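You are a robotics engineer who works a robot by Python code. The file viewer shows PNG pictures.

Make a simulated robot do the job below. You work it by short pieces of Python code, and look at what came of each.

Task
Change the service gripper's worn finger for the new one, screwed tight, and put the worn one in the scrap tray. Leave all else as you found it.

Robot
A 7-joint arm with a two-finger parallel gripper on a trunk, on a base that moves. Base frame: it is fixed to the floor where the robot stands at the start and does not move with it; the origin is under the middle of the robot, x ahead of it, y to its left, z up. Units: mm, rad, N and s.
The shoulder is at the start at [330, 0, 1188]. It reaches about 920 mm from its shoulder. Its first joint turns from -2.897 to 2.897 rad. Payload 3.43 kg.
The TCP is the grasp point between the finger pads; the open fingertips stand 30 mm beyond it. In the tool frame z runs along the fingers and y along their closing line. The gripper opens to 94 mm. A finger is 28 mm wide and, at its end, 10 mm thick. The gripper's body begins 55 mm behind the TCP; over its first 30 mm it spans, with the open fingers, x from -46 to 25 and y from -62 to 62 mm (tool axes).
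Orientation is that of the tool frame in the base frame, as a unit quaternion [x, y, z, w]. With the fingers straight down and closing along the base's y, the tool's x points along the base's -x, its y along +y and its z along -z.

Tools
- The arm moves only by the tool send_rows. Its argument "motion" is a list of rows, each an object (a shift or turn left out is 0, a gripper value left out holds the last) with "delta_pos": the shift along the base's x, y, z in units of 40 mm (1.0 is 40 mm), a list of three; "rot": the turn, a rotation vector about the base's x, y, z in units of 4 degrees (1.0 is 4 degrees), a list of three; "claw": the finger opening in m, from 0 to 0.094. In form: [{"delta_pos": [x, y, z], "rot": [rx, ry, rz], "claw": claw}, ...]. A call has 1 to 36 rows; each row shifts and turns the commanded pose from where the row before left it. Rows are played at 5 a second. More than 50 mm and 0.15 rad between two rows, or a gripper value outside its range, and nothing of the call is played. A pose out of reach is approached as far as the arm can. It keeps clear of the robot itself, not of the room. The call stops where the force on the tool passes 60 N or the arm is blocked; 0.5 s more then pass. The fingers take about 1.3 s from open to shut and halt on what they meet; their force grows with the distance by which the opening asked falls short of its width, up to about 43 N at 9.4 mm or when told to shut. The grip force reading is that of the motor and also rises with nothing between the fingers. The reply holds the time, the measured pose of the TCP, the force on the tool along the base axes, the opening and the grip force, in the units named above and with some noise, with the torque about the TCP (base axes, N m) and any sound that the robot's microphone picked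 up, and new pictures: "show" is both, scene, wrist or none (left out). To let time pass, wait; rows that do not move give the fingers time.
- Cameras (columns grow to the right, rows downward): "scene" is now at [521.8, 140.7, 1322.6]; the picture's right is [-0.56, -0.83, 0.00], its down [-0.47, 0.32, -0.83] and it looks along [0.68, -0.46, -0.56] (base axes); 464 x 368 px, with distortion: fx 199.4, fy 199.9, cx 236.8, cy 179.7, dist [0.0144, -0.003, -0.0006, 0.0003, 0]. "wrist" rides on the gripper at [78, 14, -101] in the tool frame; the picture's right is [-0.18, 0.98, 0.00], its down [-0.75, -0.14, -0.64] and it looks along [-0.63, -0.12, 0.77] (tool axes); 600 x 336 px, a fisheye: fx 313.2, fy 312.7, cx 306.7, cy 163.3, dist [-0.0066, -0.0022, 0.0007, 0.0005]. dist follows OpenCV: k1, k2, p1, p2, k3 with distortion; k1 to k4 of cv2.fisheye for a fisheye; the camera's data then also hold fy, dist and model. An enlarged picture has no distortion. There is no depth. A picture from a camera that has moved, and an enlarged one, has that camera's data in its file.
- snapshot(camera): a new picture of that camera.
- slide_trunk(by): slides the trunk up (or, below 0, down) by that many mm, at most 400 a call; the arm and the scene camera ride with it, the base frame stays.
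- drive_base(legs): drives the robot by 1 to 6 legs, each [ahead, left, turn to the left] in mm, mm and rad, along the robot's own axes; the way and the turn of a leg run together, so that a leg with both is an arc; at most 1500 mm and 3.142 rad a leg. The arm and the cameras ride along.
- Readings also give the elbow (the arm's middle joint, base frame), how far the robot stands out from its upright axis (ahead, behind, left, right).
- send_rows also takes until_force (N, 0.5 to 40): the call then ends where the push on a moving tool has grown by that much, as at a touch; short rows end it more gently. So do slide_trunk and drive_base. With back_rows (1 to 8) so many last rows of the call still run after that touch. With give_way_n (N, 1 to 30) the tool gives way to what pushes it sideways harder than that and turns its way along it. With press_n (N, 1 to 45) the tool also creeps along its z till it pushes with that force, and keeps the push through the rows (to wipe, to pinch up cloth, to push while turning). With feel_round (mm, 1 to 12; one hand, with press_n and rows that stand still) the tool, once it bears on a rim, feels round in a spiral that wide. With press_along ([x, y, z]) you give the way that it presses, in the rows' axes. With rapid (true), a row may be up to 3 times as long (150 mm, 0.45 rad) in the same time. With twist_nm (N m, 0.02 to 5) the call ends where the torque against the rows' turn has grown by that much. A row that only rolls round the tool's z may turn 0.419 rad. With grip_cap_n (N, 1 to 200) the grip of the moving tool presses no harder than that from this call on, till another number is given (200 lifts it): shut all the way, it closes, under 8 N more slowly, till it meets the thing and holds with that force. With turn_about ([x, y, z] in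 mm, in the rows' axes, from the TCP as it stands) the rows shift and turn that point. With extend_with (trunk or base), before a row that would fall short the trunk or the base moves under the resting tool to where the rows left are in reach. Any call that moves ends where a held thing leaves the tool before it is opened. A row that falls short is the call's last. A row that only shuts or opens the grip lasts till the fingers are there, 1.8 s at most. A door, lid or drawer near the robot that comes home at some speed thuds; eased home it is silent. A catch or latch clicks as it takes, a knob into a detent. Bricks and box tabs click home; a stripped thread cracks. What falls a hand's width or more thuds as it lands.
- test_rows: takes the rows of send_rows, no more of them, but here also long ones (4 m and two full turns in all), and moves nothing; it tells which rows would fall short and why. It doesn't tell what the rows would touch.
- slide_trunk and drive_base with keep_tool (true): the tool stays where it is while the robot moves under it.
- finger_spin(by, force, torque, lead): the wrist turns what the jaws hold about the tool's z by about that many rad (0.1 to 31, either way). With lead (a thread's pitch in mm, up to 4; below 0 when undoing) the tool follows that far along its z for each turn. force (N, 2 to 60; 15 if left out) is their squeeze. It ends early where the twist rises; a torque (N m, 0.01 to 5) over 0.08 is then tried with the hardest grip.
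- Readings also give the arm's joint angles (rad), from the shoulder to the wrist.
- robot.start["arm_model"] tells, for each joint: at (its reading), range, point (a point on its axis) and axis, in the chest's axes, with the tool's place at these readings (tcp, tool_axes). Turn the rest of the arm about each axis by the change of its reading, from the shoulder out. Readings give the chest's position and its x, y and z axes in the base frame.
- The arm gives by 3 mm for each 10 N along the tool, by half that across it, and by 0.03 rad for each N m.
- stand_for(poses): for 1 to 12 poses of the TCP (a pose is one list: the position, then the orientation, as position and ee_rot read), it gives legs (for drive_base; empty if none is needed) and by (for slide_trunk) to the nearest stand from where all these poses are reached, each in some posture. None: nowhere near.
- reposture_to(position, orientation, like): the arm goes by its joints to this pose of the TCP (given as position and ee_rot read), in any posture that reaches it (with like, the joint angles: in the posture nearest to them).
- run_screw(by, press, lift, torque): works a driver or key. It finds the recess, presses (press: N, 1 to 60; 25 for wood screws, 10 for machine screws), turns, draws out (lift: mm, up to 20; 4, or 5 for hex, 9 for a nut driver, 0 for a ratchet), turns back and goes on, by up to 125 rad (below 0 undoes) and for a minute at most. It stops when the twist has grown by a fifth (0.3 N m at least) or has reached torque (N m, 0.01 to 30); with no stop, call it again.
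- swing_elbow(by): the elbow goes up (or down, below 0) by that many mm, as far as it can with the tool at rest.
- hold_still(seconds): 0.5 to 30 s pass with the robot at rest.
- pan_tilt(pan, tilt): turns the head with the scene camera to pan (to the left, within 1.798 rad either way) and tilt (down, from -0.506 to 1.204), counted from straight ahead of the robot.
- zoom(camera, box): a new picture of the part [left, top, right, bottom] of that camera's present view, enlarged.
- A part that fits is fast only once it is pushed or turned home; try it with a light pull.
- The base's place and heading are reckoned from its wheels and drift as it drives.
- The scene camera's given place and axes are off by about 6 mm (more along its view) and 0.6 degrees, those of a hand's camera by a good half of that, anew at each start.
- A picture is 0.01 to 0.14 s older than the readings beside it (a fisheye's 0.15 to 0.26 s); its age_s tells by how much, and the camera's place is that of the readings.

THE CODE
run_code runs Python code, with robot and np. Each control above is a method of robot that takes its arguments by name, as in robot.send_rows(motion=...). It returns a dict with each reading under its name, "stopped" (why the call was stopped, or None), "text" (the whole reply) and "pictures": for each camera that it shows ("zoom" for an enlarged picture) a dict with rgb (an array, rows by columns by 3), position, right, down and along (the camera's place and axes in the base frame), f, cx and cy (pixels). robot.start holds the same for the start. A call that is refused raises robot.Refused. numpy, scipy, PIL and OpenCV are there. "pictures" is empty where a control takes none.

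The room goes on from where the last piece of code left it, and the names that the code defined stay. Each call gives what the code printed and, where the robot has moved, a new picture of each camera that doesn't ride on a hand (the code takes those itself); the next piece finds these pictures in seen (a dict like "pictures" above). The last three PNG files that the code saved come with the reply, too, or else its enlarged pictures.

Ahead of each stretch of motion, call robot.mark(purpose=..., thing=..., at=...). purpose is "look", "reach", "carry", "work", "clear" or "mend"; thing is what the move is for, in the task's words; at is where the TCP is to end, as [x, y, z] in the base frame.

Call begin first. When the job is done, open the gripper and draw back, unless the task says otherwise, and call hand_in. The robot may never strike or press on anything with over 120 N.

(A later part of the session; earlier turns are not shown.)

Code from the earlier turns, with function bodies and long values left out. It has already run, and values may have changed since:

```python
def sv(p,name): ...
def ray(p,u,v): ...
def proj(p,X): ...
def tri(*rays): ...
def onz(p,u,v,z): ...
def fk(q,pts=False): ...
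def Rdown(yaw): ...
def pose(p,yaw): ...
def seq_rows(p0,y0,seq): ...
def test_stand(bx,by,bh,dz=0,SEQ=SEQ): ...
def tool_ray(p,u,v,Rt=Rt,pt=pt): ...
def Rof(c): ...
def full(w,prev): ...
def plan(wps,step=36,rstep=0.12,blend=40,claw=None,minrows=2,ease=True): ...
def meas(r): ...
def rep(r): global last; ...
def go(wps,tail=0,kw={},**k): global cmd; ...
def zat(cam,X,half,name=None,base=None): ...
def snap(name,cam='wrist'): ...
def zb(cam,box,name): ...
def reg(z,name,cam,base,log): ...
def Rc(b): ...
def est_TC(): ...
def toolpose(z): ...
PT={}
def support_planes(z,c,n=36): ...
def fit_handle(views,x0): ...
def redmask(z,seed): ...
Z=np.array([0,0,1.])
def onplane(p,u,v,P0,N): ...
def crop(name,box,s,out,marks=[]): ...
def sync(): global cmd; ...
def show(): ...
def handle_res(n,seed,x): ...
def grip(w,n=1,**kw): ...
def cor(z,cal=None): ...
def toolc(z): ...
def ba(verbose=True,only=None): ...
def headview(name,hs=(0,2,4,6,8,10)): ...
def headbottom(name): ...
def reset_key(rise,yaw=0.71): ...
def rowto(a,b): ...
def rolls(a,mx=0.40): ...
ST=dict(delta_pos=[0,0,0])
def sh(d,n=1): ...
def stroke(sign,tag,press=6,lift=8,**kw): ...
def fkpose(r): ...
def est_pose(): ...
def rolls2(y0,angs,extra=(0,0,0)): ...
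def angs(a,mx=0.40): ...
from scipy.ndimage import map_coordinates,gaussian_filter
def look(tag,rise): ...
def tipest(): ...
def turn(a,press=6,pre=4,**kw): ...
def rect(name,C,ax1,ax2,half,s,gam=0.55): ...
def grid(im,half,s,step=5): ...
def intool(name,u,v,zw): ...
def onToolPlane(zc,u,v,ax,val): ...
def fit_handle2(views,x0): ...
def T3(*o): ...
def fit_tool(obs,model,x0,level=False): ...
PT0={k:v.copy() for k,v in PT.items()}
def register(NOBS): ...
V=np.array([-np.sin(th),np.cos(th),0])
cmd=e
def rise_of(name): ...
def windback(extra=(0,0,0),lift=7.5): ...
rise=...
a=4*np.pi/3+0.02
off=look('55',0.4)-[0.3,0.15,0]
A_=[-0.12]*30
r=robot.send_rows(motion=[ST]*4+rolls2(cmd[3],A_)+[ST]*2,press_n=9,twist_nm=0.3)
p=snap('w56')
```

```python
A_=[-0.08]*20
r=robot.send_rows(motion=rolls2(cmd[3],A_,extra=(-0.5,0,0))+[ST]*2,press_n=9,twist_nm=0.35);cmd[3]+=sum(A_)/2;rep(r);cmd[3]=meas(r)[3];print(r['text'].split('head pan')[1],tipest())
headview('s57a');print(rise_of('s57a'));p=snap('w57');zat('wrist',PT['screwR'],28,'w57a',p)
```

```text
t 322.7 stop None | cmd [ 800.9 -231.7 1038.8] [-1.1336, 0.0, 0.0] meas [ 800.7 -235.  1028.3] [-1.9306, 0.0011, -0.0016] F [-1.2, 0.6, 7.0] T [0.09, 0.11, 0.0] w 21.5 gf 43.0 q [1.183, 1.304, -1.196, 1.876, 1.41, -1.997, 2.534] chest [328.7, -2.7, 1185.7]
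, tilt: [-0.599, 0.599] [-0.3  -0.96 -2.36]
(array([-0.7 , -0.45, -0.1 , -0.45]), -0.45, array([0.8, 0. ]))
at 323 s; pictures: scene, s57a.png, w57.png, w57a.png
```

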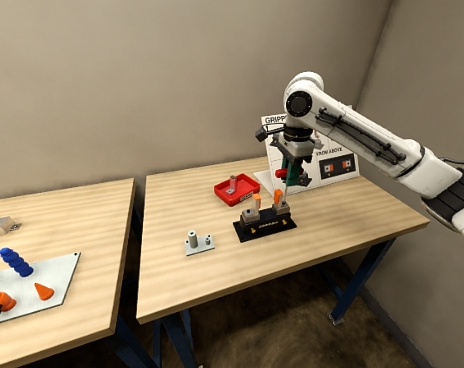

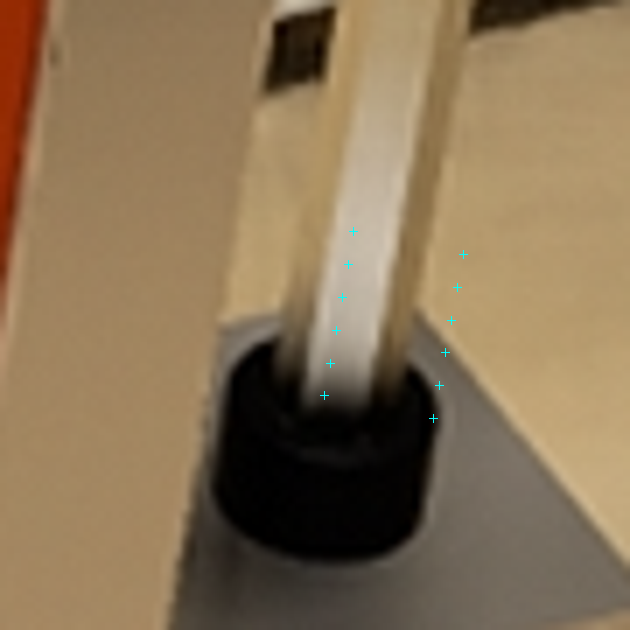

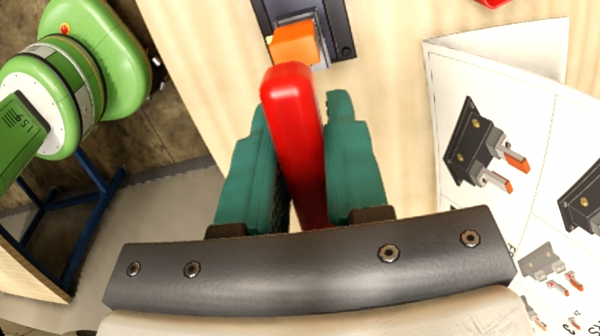

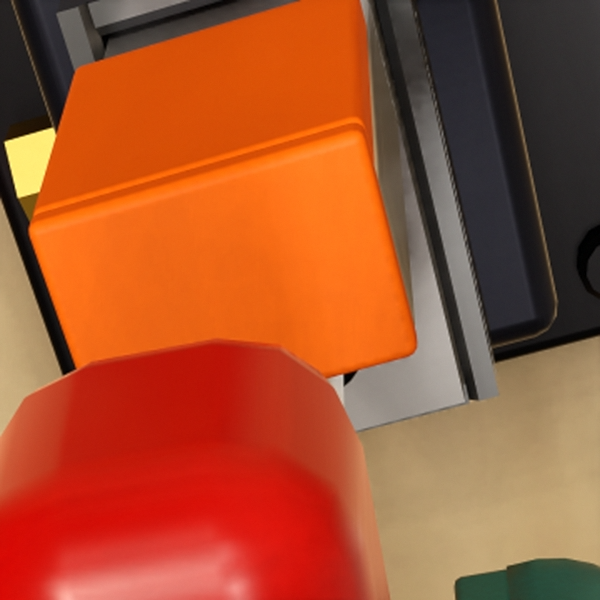

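```python
for name in ('s5a','s6a','Zworn','s7a'):
    z=cor(name);g=np.asarray(z['rgb']).astype(float).mean(2);S_=PT0['screwR']
    n=z['position']-S_;n[2]=0;n/=np.linalg.norm(n);s=np.cross(Z,n);out=[]
    for ang in (0.65,0.8):
        ks=np.arange(-3,16,0.05);uv=proj(z,[S_+4.8*(-n*np.cos(ang)+sg*s*np.sin(ang))+Z*k for sg in (1,-1) for k in ks])
        for v in map_coordinates(g,[uv[:,1],uv[:,0]],order=1).reshape(2,-1): out.append(ks[np.argmax(v>55)])
    print(name,np.round(out,2))
windback(lift=8)
off=look('58',-0.3)-[0.3,0.15,0]
assert np.linalg.norm(off[:2])<2.5
if np.linalg.norm(off[:2])>0.6: r=robot.send_rows(motion=sh([-off[0],-off[1],-0.5])+[ST]);rep(r)
A_=[-0.08]*28
r=robot.send_rows(motion=[ST]*5+rolls2(cmd[3],A_)+[ST]*2,press_n=9,twist_nm=0.35);cmd[3]+=sum(A_)/2;rep(r);cmd[3]=meas(r)[3];print(r['text'].split('head pan')[1],tipest())
headview('s59a');print(rise_of('s59a'));p=snap('w59');zat('wrist',PT['screwR'],28,'w59a',p)
```

```text
s5a [-0.3  -0.5  -0.35 -0.4 ]
s6a [-0.05 -0.25 -0.1  -0.3 ]
Zworn [-0.35 -0.5  -0.35 -0.55]
s7a [1.  0.8 1.  0.8]
t 327.1 stop None | cmd [ 800.9 -231.7 1038.8] [3.3354, 0.0, 0.0] meas [ 801.2 -232.8 1033.2] [3.334, -0.008, -0.0008] F [0.2, -0.2, -0.8] T [0.01, 0.02, 0.01] w 21.5 gf 43.0 q [1.25, 1.567, -1.424, 1.883, 1.606, -1.716, -2.702] chest [328.9, -2.7, 1185.7]
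[ 0.41 -0.77  2.47]
tip - head [0.34 0.93 2.95]
t 327.7 stop None | cmd [ 800.9 -231.7 1038.8] [3.3354, 0.0, 0.0] meas [ 801.5 -234.5 1033.7] [3.332, -0.008, -0.0008] F [0.3, -0.1, 0.4] T [-0.04, 0.01, 0.03] w 21.5 gf 42.7 q [1.251, 1.566, -1.424, 1.883, 1.604, -1.716, -2.704] chest [328.9, -2.8, 1185.7]
t 334.8 stop None | cmd [ 800.9 -231.7 1038.8] [2.2154, 0.0, 0.0] meas [ 802.7 -233.5 1028.2] [1.1055, 0.0034, 0.0021] F [-0.9, -0.3, 7.9] T [-0.03, 0.05, 0.12] w 21.5 gf 43.4 q [1.237, 1.496, -1.375, 1.878, 1.56, -1.777, -0.476] chest [328.7, -2.7, 1185.8]
, tilt: [-0.599, 0.599] [ 0.42 -0.89 -2.36]
(array([-0.55, -0.75, -0.4 , -0.7 ]), -0.72, array([0.8, 0. ]))
at 335 s; pictures: scene, s59a.png, w59.png, w59a.png
```

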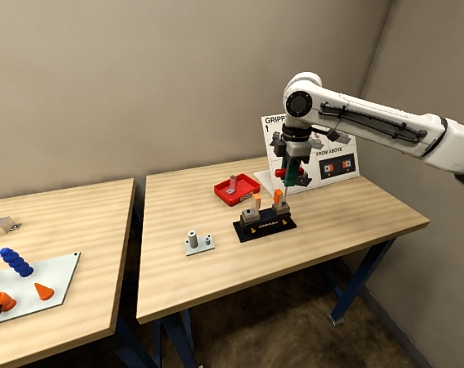

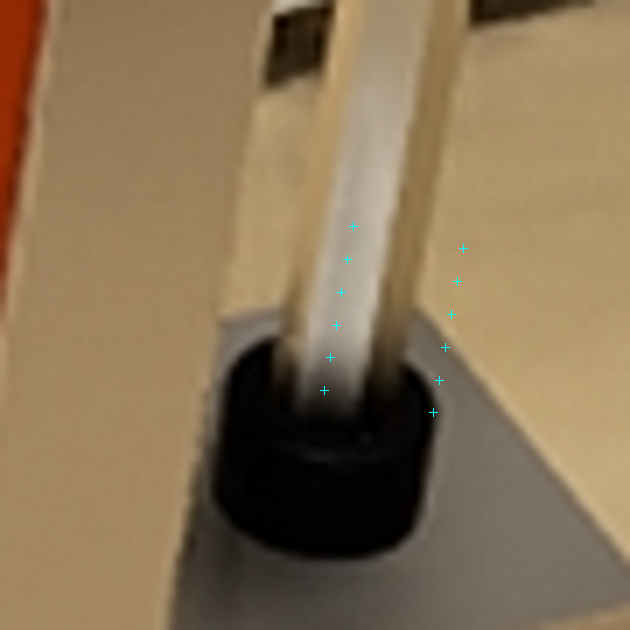

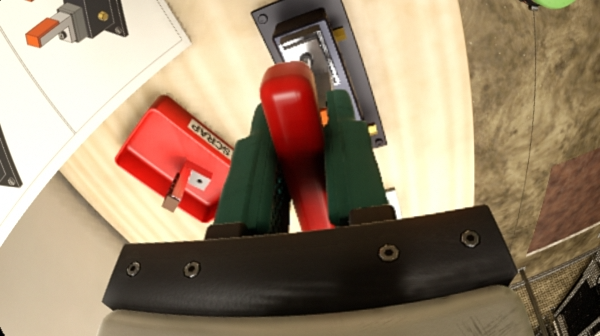

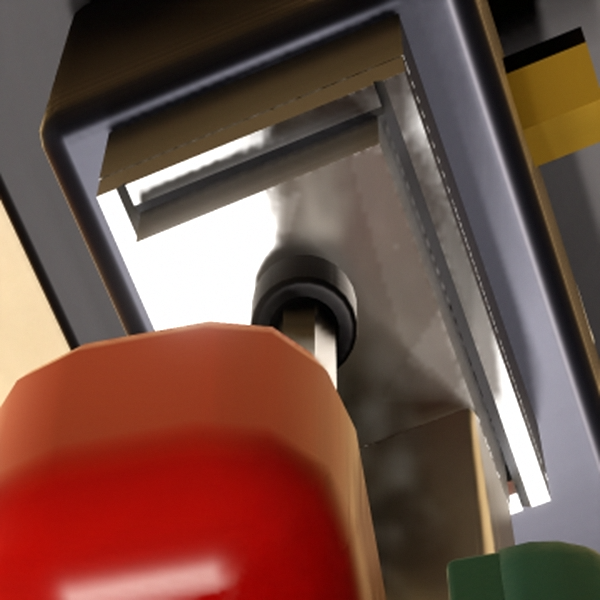

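```python
def tighten(n,step,tw):
    A_=[-step]*n
    r=robot.send_rows(motion=rolls2(cmd[3],A_)+[ST]*2,press_n=10,twist_nm=tw);rep(r);cmd[3]=meas(r)[3];print(r['text'].split('head pan')[1],tipest());return r
r=tighten(16,0.035,0.4)
p=snap('w60');zat('wrist',PT['screwR'],28,'w60a',p)
```

```text
t 340.6 stop None | cmd [ 800.9 -231.7 1038.8] [1.1055, 0.0, 0.0] meas [ 802.7 -233.8 1028.2] [0.5511, 0.003, -0.0033] F [2.5, -0.9, 8.8] T [0.04, 0.02, 0.4] w 21.5 gf 42.9 q [1.237, 1.475, -1.358, 1.881, 1.543, -1.796, 0.079] chest [328.8, -2.7, 1185.7]
, tilt: [-0.599, 0.599] [ 0.12 -1.12 -2.68]
at 341 s; pictures: scene, w60.png, w60a.png
```

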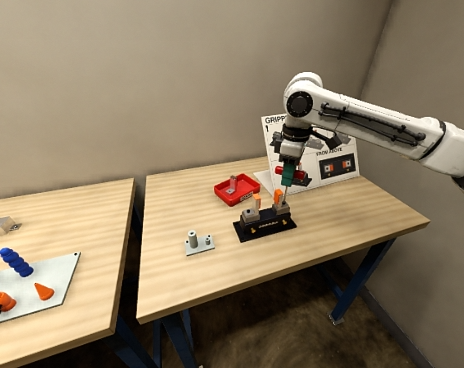

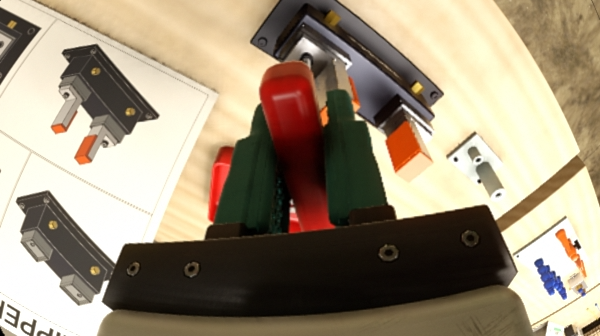

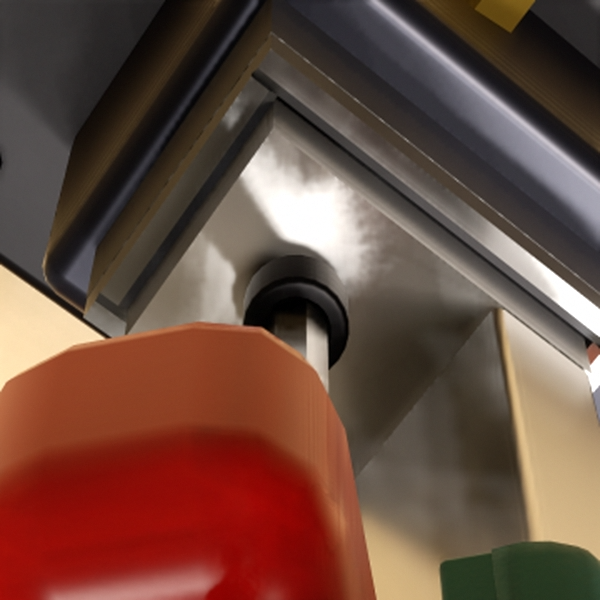

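```python
r=tighten(20,0.04,0.5)
p=snap('w61');zat('wrist',PT['screwR'],28,'w61a',p);headview('s61a');print(rise_of('s61a'))
```

```text
t 347.9 stop stopped in row 18: the torque grew by the amount asked; the commanded pose is now the measured one | cmd [ 800.9 -231.7 1038.8] [0.5511, 0.0, 0.0] meas [ 803.4 -232.9 1028.1] [-0.098, 0.0019, -0.0021] F [0.5, -0.2, 0.4] T [0.02, -0.16, 0.32] w 21.5 gf 43.3 q [1.229, 1.45, -1.335, 1.876, 1.525, -1.827, 0.723] chest [328.9, -2.7, 1185.6]
, tilt: [-0.599, 0.599]
stopped in row 18: the torque grew by the amount asked; the commanded pose is now the measured one [ 0.58 -0.26 -3.06]
(array([-0.2 , -0.7 , -0.35, -0.75]), -0.72, array([ 0.8, -0.2]))
at 348 s; pictures: scene, w61.png, w61a.png, s61a.png
```

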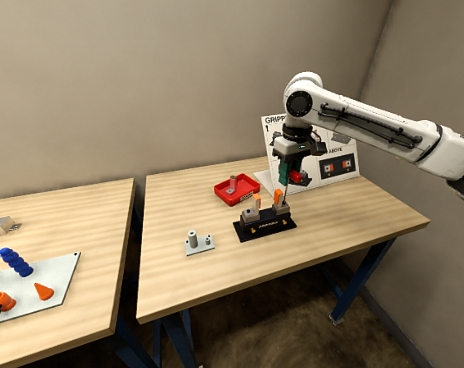

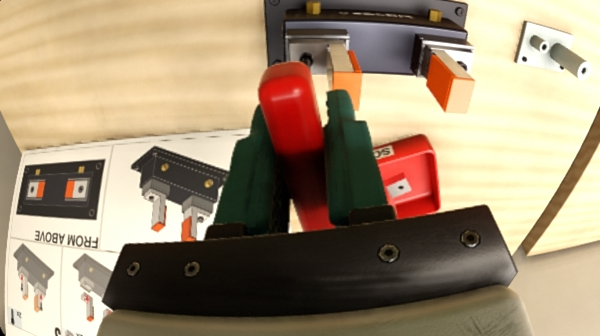

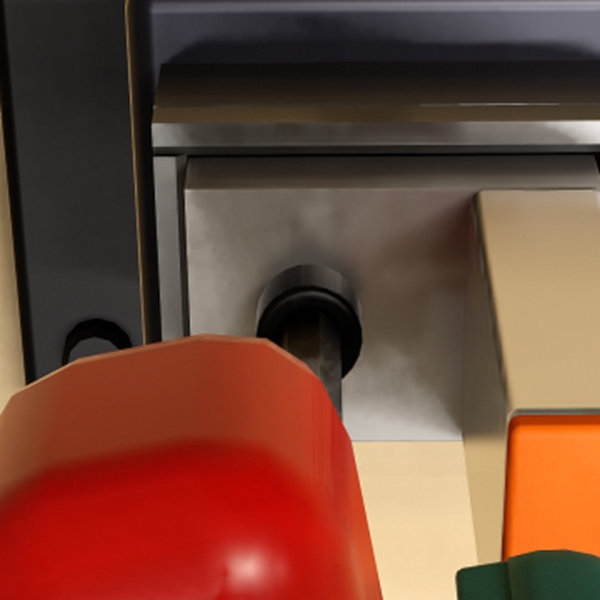

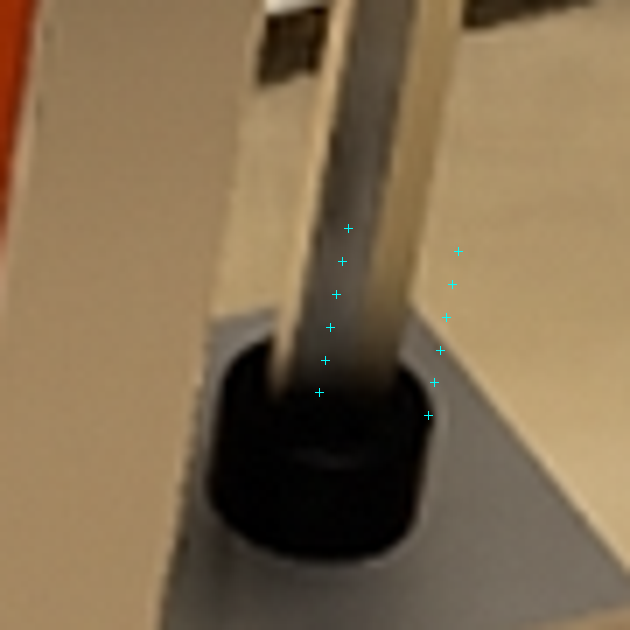

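```python
r=tighten(16,0.025,0.95)
p=snap('w62');zat('wrist',PT['screwR'],28,'w62a',p)
```

```text
t 354.0 stop None | cmd [ 800.9 -231.7 1038.8] [-0.098, 0.0, 0.0] meas [ 803.3 -233.3 1027.9] [-0.4744, 0.0005, -0.0063] F [2.3, -1.2, 9.6] T [0.05, 0.15, 0.84] w 22.0 gf 43.4 q [1.225, 1.431, -1.321, 1.878, 1.508, -1.845, 1.098] chest [328.7, -2.7, 1185.8]
, tilt: [-0.599, 0.599] [ 0.53 -0.24 -3.33]
at 354 s; pictures: scene, w62.png, w62a.png
```

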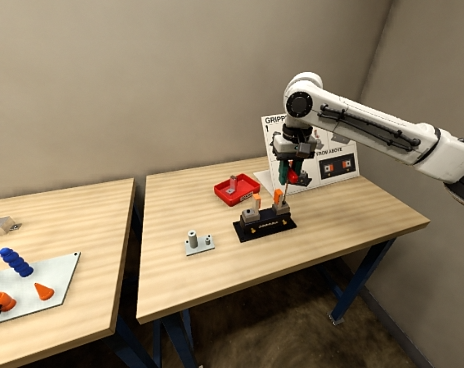

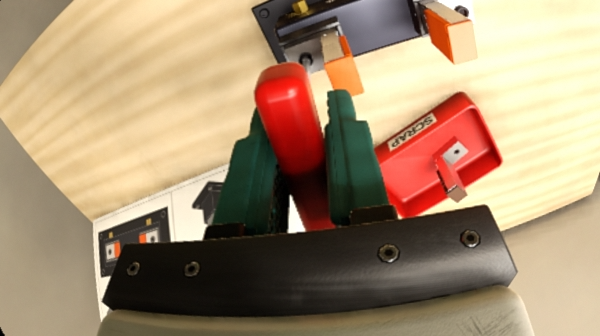

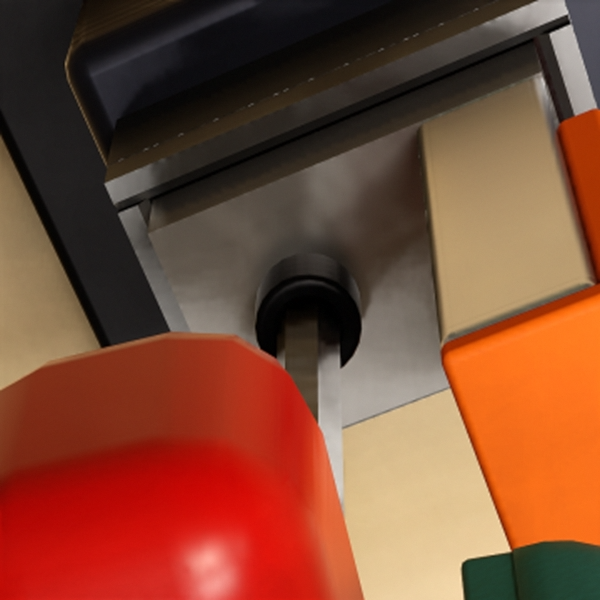

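```python
robot.mark(purpose='carry',thing='hex key',at=[871.5,41.3,956])
r=robot.send_rows(motion=rolls2(cmd[3],[0.035]*2,extra=(0,0,2))+[ST]+sh([0,0,10],3)+[ST]*2,until_force=15);cmd[3]+=0.07;rep(r);print(r['text'].split('head pan')[1])
cmd=est_pose();print(cmd)
off=look('63',-0.4)
```

```text
t 356.0 stop stopped in row 7: the force on the tool changed by as much as was asked; the commanded pose now lies on the row's line, as far along as the tool got | cmd [ 800.9 -231.7 1038.8] [-0.4044, 0.0, 0.0] meas [ 803.3 -232.6 1027.9] [-0.4211, -0.0013, -0.0059] F [0.7, -1.3, -3.2] T [-0.09, 0.01, 0.22] w 21.5 gf 42.7 q [1.246, 1.534, -1.412, 1.881, 1.58, -1.73, 1.049] chest [329.0, -2.8, 1186.2]
, tilt: [-0.599, 0.599]
stopped in row 7: the force on the tool changed by as much as was asked; the commanded pose now lies on the row's line, as far along as the tool got
[ 804.14 -233.38 1027.7    -0.42   -0.     -0.  ]
tip - head [-0.01  0.53 -2.77]
at 356 s; pictures: scene, w63.png, s63a.png, w63a.png
```

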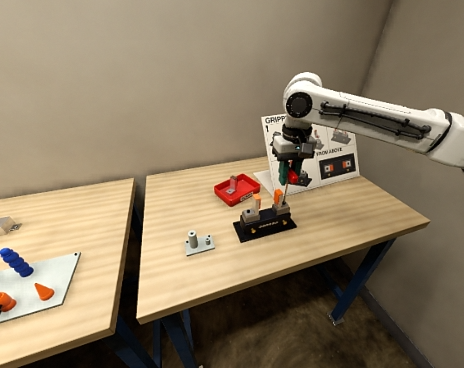

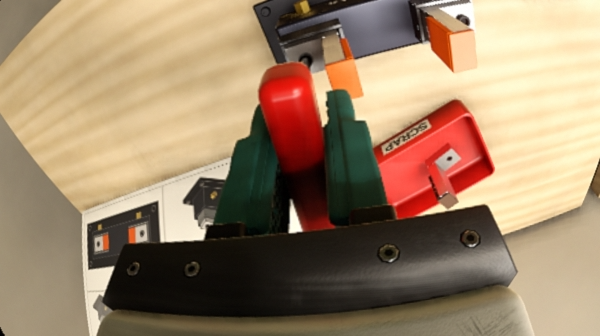

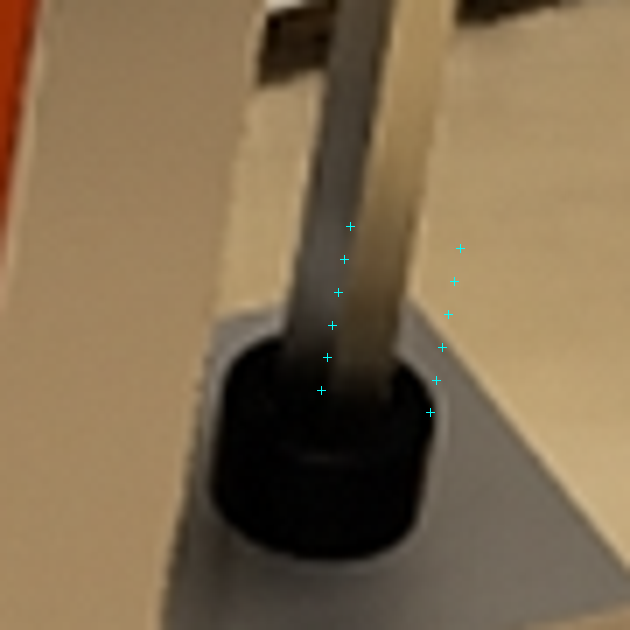

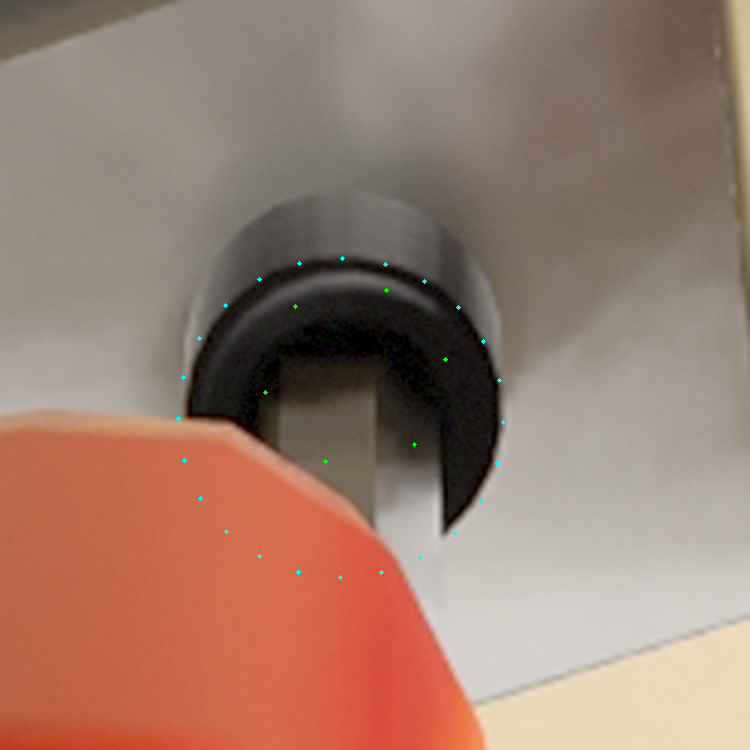

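```python
r=robot.send_rows(motion=rolls2(cmd[3],[0.025]*2)+[ST]+sh([0,0,10],4)+[ST]*2,until_force=12);cmd[3]+=0.05;rep(r);print(r['text'].split('head pan')[1])
cmd=est_pose();print(cmd)
off=look('64',-0.4)
```

```text
t 357.9 stop None | cmd [ 804.1 -233.4 1027.7] [-0.3702, -0.0014, -0.0049] meas [ 804.8 -234.3 1038.4] [-0.3803, -0.0008, -0.0039] F [-0.2, -0.1, -0.1] T [-0.01, -0.04, -0.04] w 21.4 gf 42.9 q [1.243, 1.545, -1.395, 1.876, 1.595, -1.745, 1.009] chest [328.9, -2.7, 1186.1]
, tilt: [-0.599, 0.599]
[ 804.68 -233.59 1037.86   -0.38   -0.     -0.  ]
tip - head [-0.14  0.85  7.8 ]
at 358 s; pictures: scene, w64.png, s64a.png, w64a.png
```

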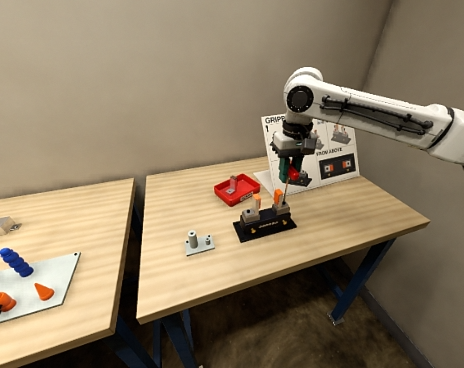

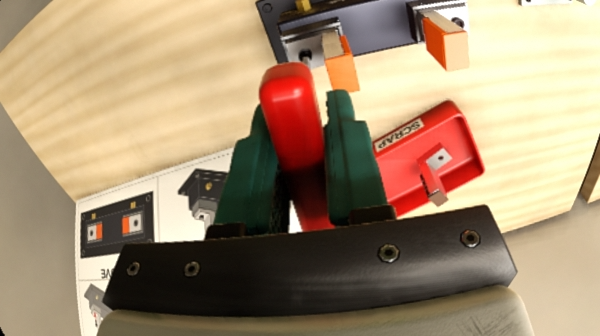

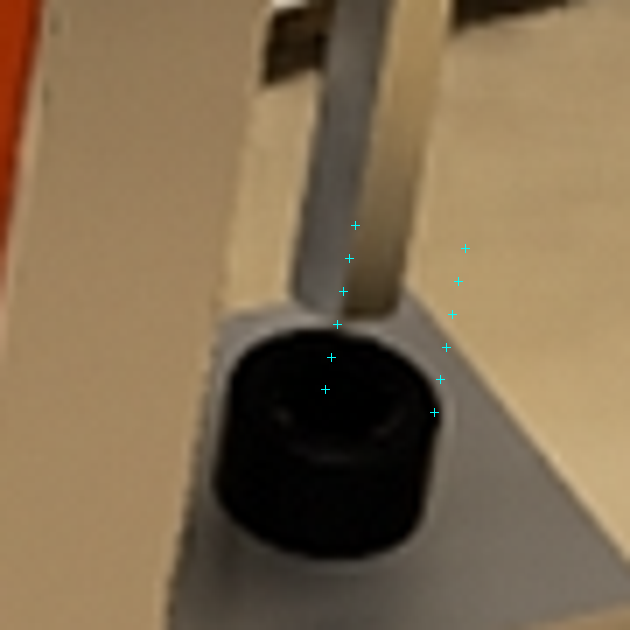

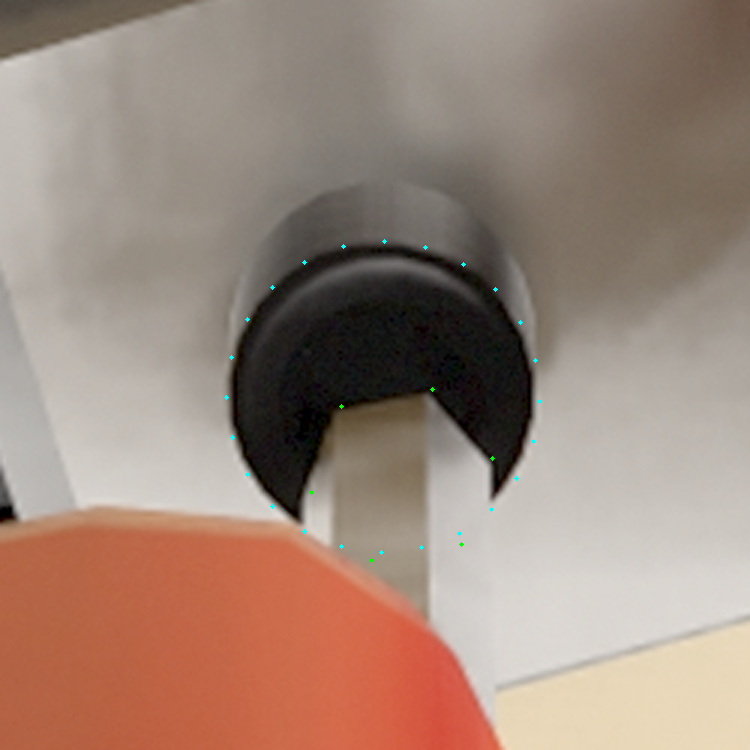

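```python
tl=-0.006*V;o=np.r_[0,0,0,-0.277,tl[0],tl[1]]
A=PT['tube']+[0,-0.4,10]-Rof(o).apply(PT['keytip'])
r=go([[cmd[0],cmd[1]-1,1120,cmd[3]],[A[0],A[1],1120,-0.277,tl[0],tl[1]],list(A)],step=36,blend=26,tail=3)
print(est_pose())
p=snap('w65');z=zat('wrist',PT['tube'],28,'w65a',p);zat('scene',PT['tube'],20,'s65a');zb('scene',[230,180,300,250],'s65b')
Rm,t=toolpose(p);tip=Rm@PT['keytip']+t;print(tip-PT['tube'],proj(cor(z),[tip,PT['tube'],tip-Z*(tip[2]-PT['tube'][2])]))
```

```text
t 361.6 stop None | cmd [ 872.1   41.6 1016.7] [-0.277, -0.0017, -0.0058] meas [ 870.7   39.6 1016.2] [-0.277, 0.0051, -0.0068] F [1.0, 0.7, -0.6] T [-0.03, -0.01, 0.0] w 21.4 gf 42.9 q [0.7, 1.674, -1.571, 1.82, 1.669, -1.538, 1.393] chest [327.5, -1.3, 1187.4]
[ 870.37   40.44 1016.17   -0.28    0.01   -0.01]
[-1.86 -0.52  9.45] [[287.08 351.07]
 [300.21 328.23]
 [286.81 313.49]]
at 362 s; pictures: scene, w65a.png, s65a.png, s65b.png
```

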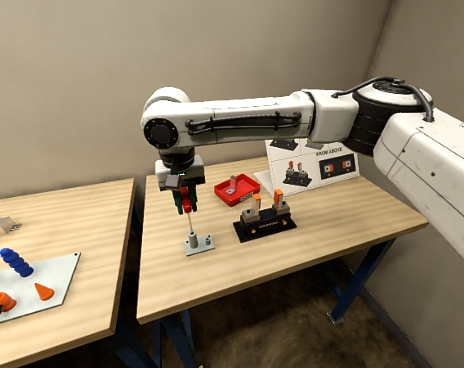

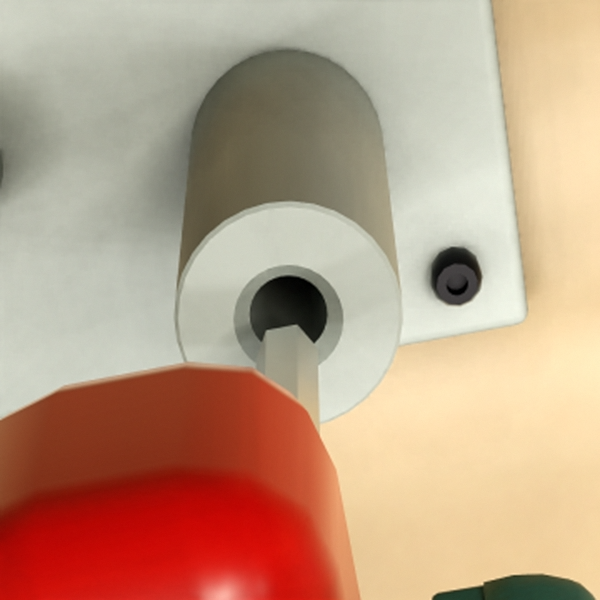

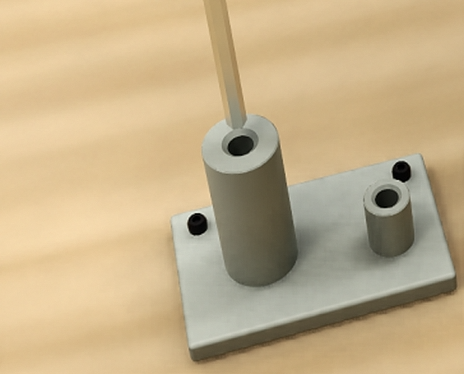

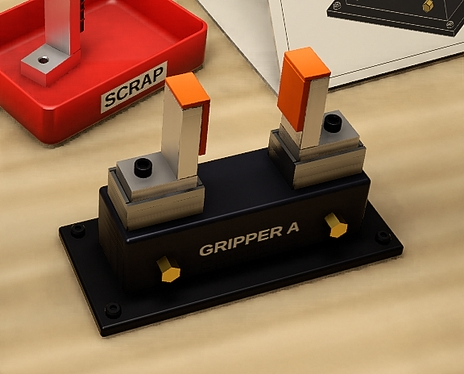

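```python
r=go([[cmd[0]+0.4,cmd[1]+0.2,962.5]],step=14)
r=robot.send_rows(motion=sh([0,0,-9],6),until_force=2.5);rep(r);m=est_pose();print(m)
assert m[2]<959
cmd[2]=m[2]
robot.mark(purpose='clear',thing='hex key',at=[790,20,1090])
r=grip(40)
r=go([[cmd[0],cmd[1],1000]],step=22,claw=60)
r=go([[cmd[0]-5,cmd[1],1050],[790,20,1090,-0.277,0,0]],step=30,claw=94,blend=25,tail=2)
zb('scene',[165,195,225,258],'f1');zb('scene',[205,160,305,250],'f2');zb('scene',[262,185,302,225],'f3')
```

```text
t 363.3 stop None | cmd [872.5  41.8 962.5] [-0.277, -0.0017, -0.0058] meas [871.2  41.4 962.5] [-0.277, 0.0051, -0.0068] F [0.2, 0.0, 0.0] T [0.03, 0.01, 0.02] w 21.4 gf 42.9 q [0.695, 1.592, -1.66, 1.82, 1.566, -1.473, 1.398] chest [326.7, -1.4, 1193.4]
t 365.4 stop stopped in row 6: the force on the tool changed by as much as was asked; the commanded pose now lies on the row's line, as far along as the tool got | cmd [872.5  41.8 962.5] [-0.277, -0.0017, -0.0058] meas [870.6  41.9 956.1] [-0.277, 0.0054, -0.0048] F [-0.7, 0.0, -0.4] T [-0.01, 0.01, -0.01] w 21.4 gf 42.8 q [0.693, 1.58, -1.669, 1.819, 1.553, -1.468, 1.4] chest [326.8, -1.4, 1193.3]
[870.96  41.59 956.19  -0.28   0.    -0.  ]
t 366.1 stop None | cmd [872.5  41.8 956.2] [-0.277, -0.0017, -0.0058] meas [870.9  41.9 955.8] [-0.277, 0.0054, -0.0048] F [1.1, -0.2, 0.8] T [-0.02, 0.0, 0.02] w 40.6 gf 0.0 q [0.691, 1.58, -1.669, 1.817, 1.553, -1.468, 1.4] chest [326.8, -1.3, 1193.4]
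t 367.4 stop None | cmd [ 872.5   41.8 1000. ] [-0.277, -0.0017, -0.0058] meas [ 871.4   42.1 1000.4] [-0.277, 0.0054, -0.0048] F [0.5, -0.2, -0.2] T [-0.02, 0.0, -0.01] w 60.5 gf 0.0 q [0.696, 1.63, -1.592, 1.822, 1.621, -1.529, 1.398] chest [326.7, -1.4, 1193.4]
t 369.2 stop None | cmd [ 790.   20. 1090.] [-0.277, 0.0, 0.0] meas [ 788.1   19.3 1090.3] [-0.2747, 0.0025, 0.0037] F [-0.3, 0.7, 1.1] T [0.03, 0.0, 0.02] w 94.0 gf 0.1 q [0.883, 1.777, -1.405, 2.098, 1.834, -1.607, 1.511] chest [328.2, -1.6, 1191.9]
at 369 s; pictures: scene, f1.png, f2.png, f3.png
```

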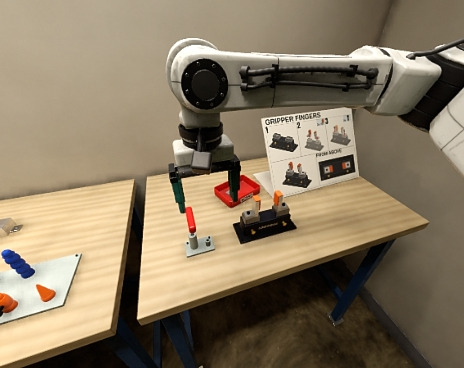

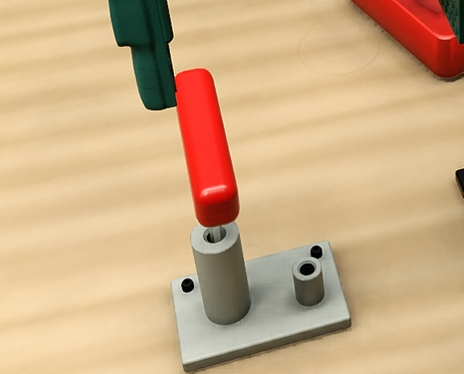

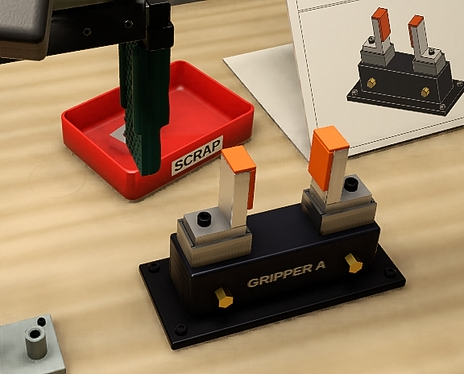

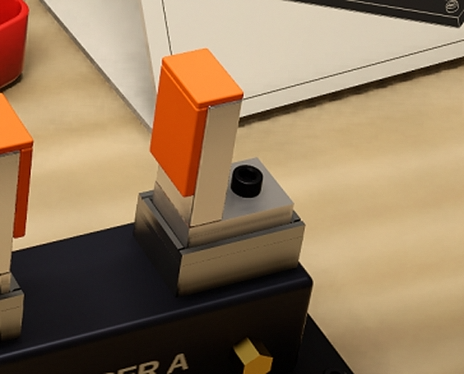

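```python
p=snap('f4')
```

```text
at 369 s; pictures: f4.png
```

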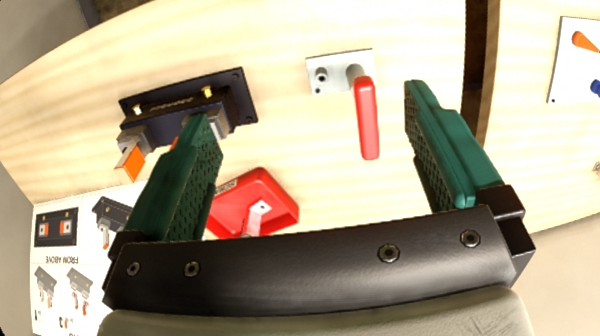

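Request:
hand_in()

```text
Handed in.
```

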